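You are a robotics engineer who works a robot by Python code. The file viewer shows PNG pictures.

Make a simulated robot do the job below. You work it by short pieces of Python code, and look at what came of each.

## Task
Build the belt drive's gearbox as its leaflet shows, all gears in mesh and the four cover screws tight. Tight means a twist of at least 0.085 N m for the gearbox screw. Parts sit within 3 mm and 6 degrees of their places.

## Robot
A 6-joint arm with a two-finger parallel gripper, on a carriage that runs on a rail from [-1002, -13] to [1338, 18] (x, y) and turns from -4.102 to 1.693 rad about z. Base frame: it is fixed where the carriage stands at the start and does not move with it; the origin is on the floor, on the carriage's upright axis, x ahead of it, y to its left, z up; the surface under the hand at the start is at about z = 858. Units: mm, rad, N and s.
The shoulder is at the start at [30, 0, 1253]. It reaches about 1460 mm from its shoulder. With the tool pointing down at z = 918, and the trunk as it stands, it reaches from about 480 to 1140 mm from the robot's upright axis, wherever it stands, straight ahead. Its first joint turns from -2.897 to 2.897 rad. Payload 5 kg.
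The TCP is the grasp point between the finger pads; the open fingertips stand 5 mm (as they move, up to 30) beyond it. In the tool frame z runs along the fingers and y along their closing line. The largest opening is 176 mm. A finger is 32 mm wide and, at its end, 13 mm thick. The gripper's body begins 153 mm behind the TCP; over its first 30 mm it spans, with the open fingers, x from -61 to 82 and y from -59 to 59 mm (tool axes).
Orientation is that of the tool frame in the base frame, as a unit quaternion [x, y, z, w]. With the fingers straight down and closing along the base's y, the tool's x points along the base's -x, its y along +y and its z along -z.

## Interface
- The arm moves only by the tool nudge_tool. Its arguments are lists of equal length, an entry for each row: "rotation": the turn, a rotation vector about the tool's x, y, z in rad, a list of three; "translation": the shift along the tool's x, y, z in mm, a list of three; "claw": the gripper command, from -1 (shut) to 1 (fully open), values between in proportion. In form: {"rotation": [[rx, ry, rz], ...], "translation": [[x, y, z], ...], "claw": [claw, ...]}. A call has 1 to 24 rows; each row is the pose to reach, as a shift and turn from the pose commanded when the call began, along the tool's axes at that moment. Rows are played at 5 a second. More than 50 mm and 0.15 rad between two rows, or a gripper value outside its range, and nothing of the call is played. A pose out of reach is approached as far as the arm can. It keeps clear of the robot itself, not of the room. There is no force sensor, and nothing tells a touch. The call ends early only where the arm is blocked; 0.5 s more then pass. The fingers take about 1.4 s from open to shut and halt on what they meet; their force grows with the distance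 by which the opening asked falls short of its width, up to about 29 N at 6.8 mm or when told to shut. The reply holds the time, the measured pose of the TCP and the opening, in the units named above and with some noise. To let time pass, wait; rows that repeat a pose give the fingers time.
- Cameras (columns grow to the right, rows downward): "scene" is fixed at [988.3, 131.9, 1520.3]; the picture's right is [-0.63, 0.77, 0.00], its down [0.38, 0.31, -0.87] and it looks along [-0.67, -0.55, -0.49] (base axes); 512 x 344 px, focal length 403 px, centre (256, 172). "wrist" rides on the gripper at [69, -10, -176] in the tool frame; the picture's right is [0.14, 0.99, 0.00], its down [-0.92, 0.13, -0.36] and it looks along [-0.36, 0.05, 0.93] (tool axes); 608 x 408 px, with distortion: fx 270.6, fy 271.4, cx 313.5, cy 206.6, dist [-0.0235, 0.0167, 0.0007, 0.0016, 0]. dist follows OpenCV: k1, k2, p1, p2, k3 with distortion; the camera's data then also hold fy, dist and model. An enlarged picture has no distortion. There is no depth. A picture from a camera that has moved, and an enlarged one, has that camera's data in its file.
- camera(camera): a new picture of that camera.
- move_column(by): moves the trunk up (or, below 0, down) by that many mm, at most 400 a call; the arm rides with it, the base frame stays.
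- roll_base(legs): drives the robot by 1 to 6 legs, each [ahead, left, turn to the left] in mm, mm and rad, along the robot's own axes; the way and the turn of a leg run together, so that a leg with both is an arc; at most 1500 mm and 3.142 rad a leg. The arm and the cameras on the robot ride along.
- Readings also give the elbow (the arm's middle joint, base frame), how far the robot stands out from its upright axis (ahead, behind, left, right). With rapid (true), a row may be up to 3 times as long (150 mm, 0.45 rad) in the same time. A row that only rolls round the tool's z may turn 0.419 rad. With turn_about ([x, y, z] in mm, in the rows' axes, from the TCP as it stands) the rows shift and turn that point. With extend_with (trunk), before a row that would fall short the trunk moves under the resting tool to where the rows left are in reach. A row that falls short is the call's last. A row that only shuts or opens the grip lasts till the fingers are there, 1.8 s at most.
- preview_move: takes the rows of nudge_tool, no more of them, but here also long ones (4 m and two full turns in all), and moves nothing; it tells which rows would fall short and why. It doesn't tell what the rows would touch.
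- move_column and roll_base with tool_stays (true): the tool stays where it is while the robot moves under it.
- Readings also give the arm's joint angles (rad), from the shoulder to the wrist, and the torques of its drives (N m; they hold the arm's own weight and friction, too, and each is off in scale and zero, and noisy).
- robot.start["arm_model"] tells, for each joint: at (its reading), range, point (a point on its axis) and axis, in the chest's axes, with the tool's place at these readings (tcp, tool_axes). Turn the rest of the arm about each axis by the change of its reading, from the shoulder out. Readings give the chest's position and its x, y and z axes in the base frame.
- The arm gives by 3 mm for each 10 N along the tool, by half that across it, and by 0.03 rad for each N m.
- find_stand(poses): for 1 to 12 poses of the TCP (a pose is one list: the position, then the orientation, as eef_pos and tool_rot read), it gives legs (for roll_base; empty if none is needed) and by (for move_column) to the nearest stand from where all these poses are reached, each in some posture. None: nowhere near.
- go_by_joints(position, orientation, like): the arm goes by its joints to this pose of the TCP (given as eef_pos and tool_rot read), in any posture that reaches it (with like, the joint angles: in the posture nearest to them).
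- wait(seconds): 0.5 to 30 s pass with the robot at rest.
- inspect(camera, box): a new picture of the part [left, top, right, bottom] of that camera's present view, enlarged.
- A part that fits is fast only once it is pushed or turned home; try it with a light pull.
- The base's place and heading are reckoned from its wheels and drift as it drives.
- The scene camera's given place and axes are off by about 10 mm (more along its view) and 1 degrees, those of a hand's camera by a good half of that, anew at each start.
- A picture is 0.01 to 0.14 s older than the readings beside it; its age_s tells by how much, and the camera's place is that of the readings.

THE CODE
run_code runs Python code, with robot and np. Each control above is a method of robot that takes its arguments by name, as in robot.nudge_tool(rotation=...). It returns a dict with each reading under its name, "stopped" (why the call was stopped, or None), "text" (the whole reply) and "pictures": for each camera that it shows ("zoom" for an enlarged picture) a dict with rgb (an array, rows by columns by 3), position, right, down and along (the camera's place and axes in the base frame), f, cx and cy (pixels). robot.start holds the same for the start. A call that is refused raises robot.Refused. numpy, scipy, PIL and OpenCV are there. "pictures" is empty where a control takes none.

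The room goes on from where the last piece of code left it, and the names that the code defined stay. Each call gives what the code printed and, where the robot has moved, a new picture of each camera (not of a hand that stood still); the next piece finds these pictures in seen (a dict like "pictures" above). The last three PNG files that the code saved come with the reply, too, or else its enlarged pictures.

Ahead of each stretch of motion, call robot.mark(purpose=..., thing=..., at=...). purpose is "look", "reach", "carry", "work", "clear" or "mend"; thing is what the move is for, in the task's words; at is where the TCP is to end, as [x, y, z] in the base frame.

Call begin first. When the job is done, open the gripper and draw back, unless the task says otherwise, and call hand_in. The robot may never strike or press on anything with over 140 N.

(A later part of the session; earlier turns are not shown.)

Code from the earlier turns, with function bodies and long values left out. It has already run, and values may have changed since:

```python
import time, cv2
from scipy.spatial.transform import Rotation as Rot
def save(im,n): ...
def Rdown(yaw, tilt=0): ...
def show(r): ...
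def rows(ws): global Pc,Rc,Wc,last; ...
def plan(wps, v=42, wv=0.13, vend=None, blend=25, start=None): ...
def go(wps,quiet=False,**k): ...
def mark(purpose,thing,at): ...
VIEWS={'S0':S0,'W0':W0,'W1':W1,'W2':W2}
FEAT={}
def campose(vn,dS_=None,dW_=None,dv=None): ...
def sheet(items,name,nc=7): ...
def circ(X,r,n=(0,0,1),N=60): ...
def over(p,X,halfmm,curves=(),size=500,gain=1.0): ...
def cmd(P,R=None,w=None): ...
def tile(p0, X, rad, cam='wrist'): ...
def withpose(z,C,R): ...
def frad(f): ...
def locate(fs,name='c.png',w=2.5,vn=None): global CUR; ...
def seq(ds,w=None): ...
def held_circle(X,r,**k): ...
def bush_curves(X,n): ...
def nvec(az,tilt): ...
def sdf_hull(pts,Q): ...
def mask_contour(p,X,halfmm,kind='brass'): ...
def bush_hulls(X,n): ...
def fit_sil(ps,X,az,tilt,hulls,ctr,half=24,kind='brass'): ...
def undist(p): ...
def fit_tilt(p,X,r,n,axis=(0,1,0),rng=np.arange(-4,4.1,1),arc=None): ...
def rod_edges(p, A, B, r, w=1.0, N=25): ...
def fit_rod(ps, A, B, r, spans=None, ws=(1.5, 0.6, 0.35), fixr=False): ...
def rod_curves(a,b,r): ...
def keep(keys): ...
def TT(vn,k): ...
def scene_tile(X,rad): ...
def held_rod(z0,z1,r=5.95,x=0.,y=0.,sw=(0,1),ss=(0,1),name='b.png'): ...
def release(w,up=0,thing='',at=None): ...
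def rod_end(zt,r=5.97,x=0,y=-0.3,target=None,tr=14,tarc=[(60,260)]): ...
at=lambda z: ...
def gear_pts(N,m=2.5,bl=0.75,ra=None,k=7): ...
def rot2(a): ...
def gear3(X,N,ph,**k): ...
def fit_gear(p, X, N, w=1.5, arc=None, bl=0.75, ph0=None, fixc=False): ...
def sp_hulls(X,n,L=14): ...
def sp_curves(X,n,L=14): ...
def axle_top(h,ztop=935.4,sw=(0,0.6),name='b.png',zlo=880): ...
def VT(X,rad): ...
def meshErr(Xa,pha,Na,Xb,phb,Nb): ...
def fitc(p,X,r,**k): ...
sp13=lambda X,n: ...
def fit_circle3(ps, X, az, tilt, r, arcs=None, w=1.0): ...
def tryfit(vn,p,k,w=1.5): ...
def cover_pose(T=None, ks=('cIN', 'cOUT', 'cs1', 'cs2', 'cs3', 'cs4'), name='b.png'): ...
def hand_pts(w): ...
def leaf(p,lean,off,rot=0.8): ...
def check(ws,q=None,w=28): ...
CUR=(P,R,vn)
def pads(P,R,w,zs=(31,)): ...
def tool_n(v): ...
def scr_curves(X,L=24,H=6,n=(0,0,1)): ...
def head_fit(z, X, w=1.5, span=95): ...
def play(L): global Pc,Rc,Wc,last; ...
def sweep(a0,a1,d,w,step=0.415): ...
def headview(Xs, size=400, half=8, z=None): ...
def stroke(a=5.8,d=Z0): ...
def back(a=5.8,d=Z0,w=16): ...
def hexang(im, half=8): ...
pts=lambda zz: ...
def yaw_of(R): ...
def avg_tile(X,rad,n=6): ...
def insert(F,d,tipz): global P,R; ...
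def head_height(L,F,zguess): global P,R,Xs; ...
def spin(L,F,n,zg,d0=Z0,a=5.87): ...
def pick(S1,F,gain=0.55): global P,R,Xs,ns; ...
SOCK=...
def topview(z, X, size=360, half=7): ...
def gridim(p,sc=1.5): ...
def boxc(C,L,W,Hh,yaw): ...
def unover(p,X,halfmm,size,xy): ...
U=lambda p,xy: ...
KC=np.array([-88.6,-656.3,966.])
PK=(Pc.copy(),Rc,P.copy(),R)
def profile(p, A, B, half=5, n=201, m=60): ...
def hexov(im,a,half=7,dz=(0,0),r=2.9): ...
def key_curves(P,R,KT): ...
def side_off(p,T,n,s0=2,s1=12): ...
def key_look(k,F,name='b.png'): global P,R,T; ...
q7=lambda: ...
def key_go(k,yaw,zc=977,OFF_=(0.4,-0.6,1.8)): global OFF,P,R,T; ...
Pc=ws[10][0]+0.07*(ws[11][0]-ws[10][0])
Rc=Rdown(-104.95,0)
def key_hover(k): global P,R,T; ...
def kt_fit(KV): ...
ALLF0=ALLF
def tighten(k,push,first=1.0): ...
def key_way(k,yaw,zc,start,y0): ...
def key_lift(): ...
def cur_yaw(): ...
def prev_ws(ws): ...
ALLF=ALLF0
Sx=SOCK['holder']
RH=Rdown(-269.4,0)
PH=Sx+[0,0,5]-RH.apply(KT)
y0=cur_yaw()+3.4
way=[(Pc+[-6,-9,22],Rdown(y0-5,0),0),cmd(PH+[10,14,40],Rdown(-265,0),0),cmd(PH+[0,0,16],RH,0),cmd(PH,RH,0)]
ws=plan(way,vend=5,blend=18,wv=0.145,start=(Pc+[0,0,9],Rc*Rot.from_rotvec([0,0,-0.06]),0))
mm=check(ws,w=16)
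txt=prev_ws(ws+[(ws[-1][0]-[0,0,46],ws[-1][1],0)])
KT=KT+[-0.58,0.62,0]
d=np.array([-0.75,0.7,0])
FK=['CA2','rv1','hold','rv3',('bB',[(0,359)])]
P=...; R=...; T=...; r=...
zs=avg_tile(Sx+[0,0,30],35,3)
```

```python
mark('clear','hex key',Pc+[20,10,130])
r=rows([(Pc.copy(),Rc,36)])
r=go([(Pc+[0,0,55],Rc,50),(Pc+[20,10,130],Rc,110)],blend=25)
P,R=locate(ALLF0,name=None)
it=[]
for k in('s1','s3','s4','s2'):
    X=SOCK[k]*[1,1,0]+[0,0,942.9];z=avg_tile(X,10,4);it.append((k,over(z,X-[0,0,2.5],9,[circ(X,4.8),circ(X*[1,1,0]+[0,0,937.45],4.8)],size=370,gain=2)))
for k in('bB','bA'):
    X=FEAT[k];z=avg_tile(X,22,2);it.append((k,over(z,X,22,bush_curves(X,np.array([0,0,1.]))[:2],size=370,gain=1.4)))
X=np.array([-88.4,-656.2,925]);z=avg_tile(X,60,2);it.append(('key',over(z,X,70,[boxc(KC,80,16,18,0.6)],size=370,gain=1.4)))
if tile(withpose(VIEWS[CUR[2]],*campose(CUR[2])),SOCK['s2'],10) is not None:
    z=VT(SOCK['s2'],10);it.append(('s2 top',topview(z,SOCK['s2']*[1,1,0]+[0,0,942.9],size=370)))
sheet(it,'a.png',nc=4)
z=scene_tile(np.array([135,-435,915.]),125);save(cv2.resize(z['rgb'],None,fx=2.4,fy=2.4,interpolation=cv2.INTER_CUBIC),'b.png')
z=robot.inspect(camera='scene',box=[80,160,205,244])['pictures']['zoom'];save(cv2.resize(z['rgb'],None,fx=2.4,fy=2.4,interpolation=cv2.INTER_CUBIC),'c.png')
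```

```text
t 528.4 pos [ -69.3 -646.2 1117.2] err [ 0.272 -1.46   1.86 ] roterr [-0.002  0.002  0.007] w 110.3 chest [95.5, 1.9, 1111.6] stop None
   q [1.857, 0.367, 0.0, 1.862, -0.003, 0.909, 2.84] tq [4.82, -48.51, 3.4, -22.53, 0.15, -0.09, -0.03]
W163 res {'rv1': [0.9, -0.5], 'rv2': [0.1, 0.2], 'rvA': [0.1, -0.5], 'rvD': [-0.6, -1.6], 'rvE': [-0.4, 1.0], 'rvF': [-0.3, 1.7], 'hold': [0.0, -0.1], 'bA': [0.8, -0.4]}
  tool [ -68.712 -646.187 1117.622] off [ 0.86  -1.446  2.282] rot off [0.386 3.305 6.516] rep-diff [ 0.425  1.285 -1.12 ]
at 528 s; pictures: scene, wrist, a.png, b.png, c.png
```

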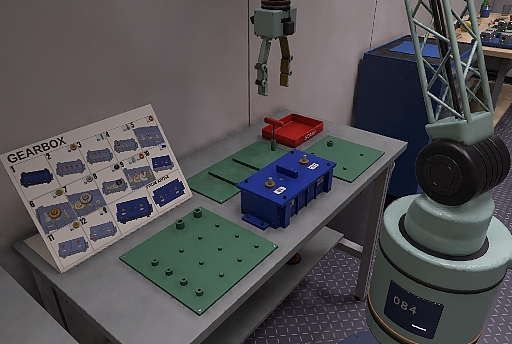

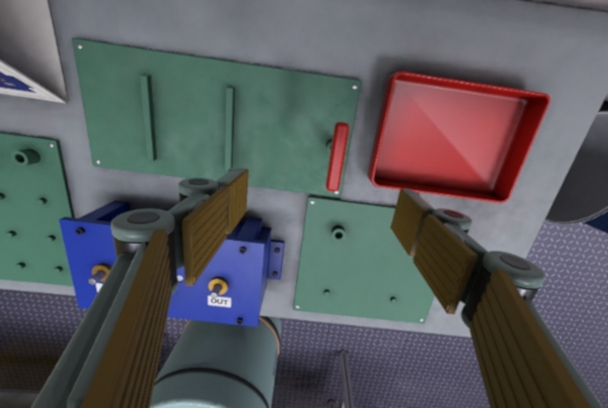

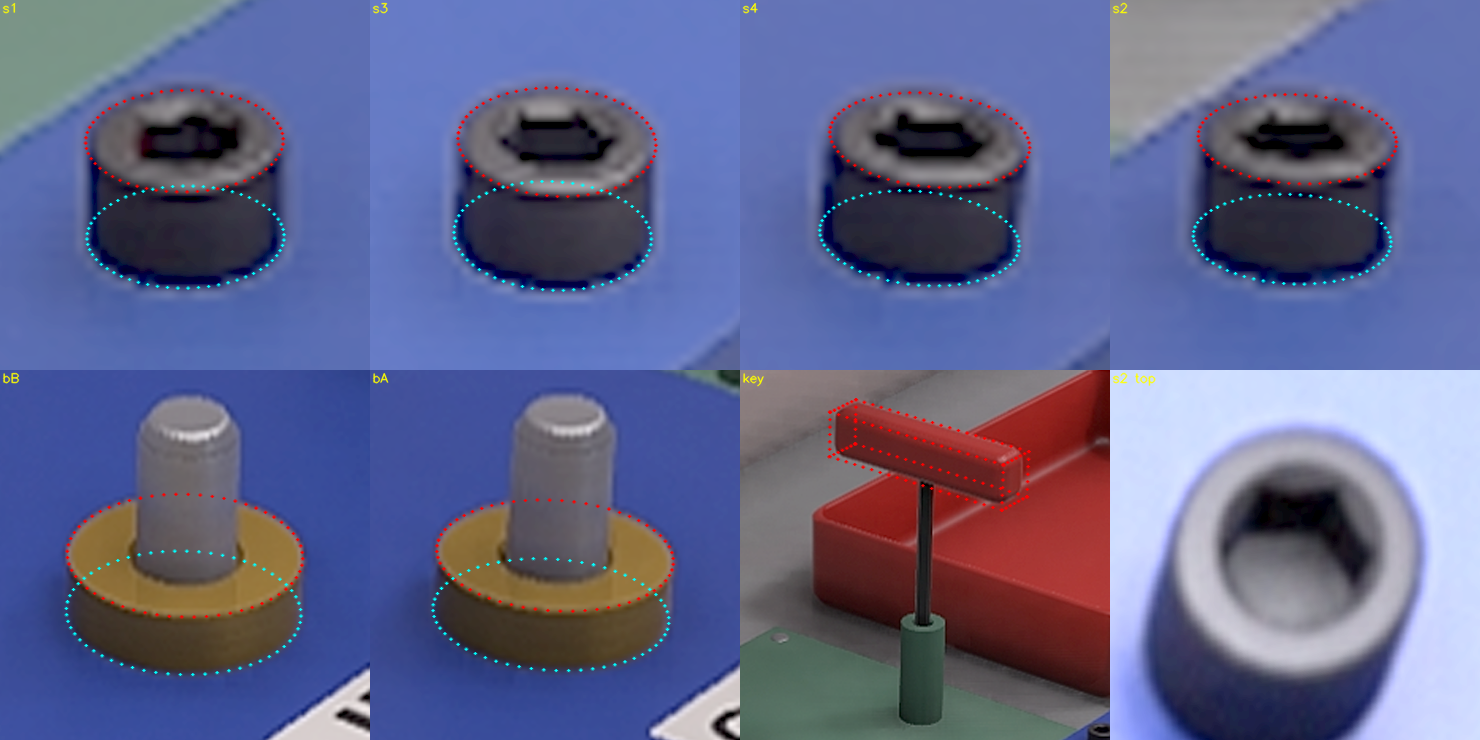

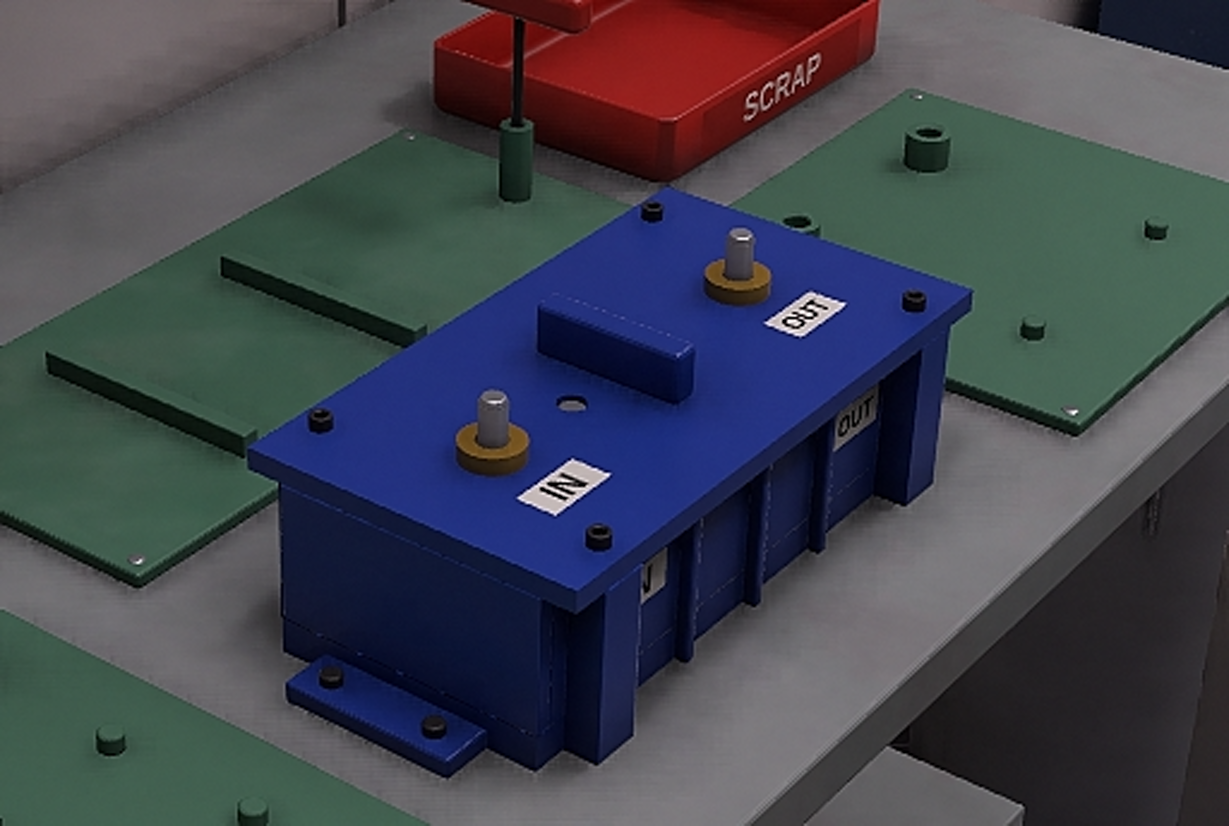

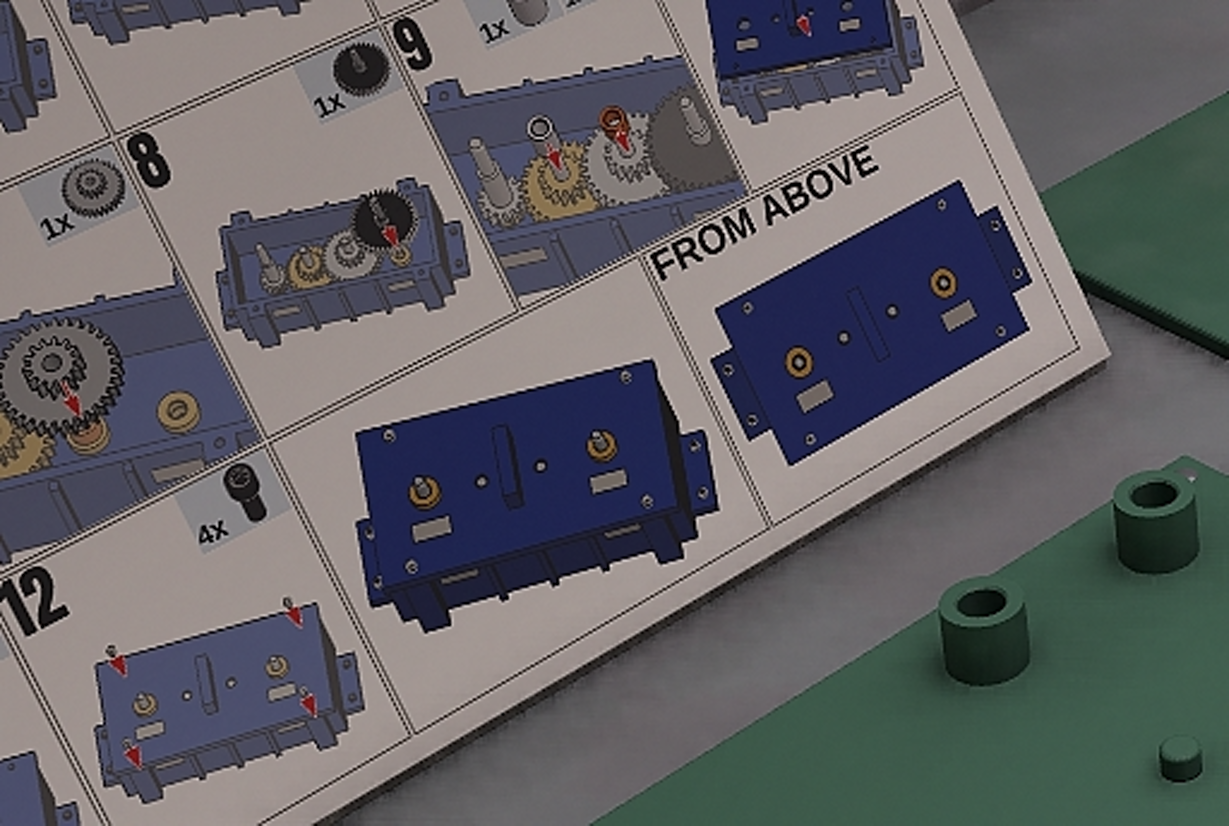

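Request:
hand_in()

```text
Handed in.
```

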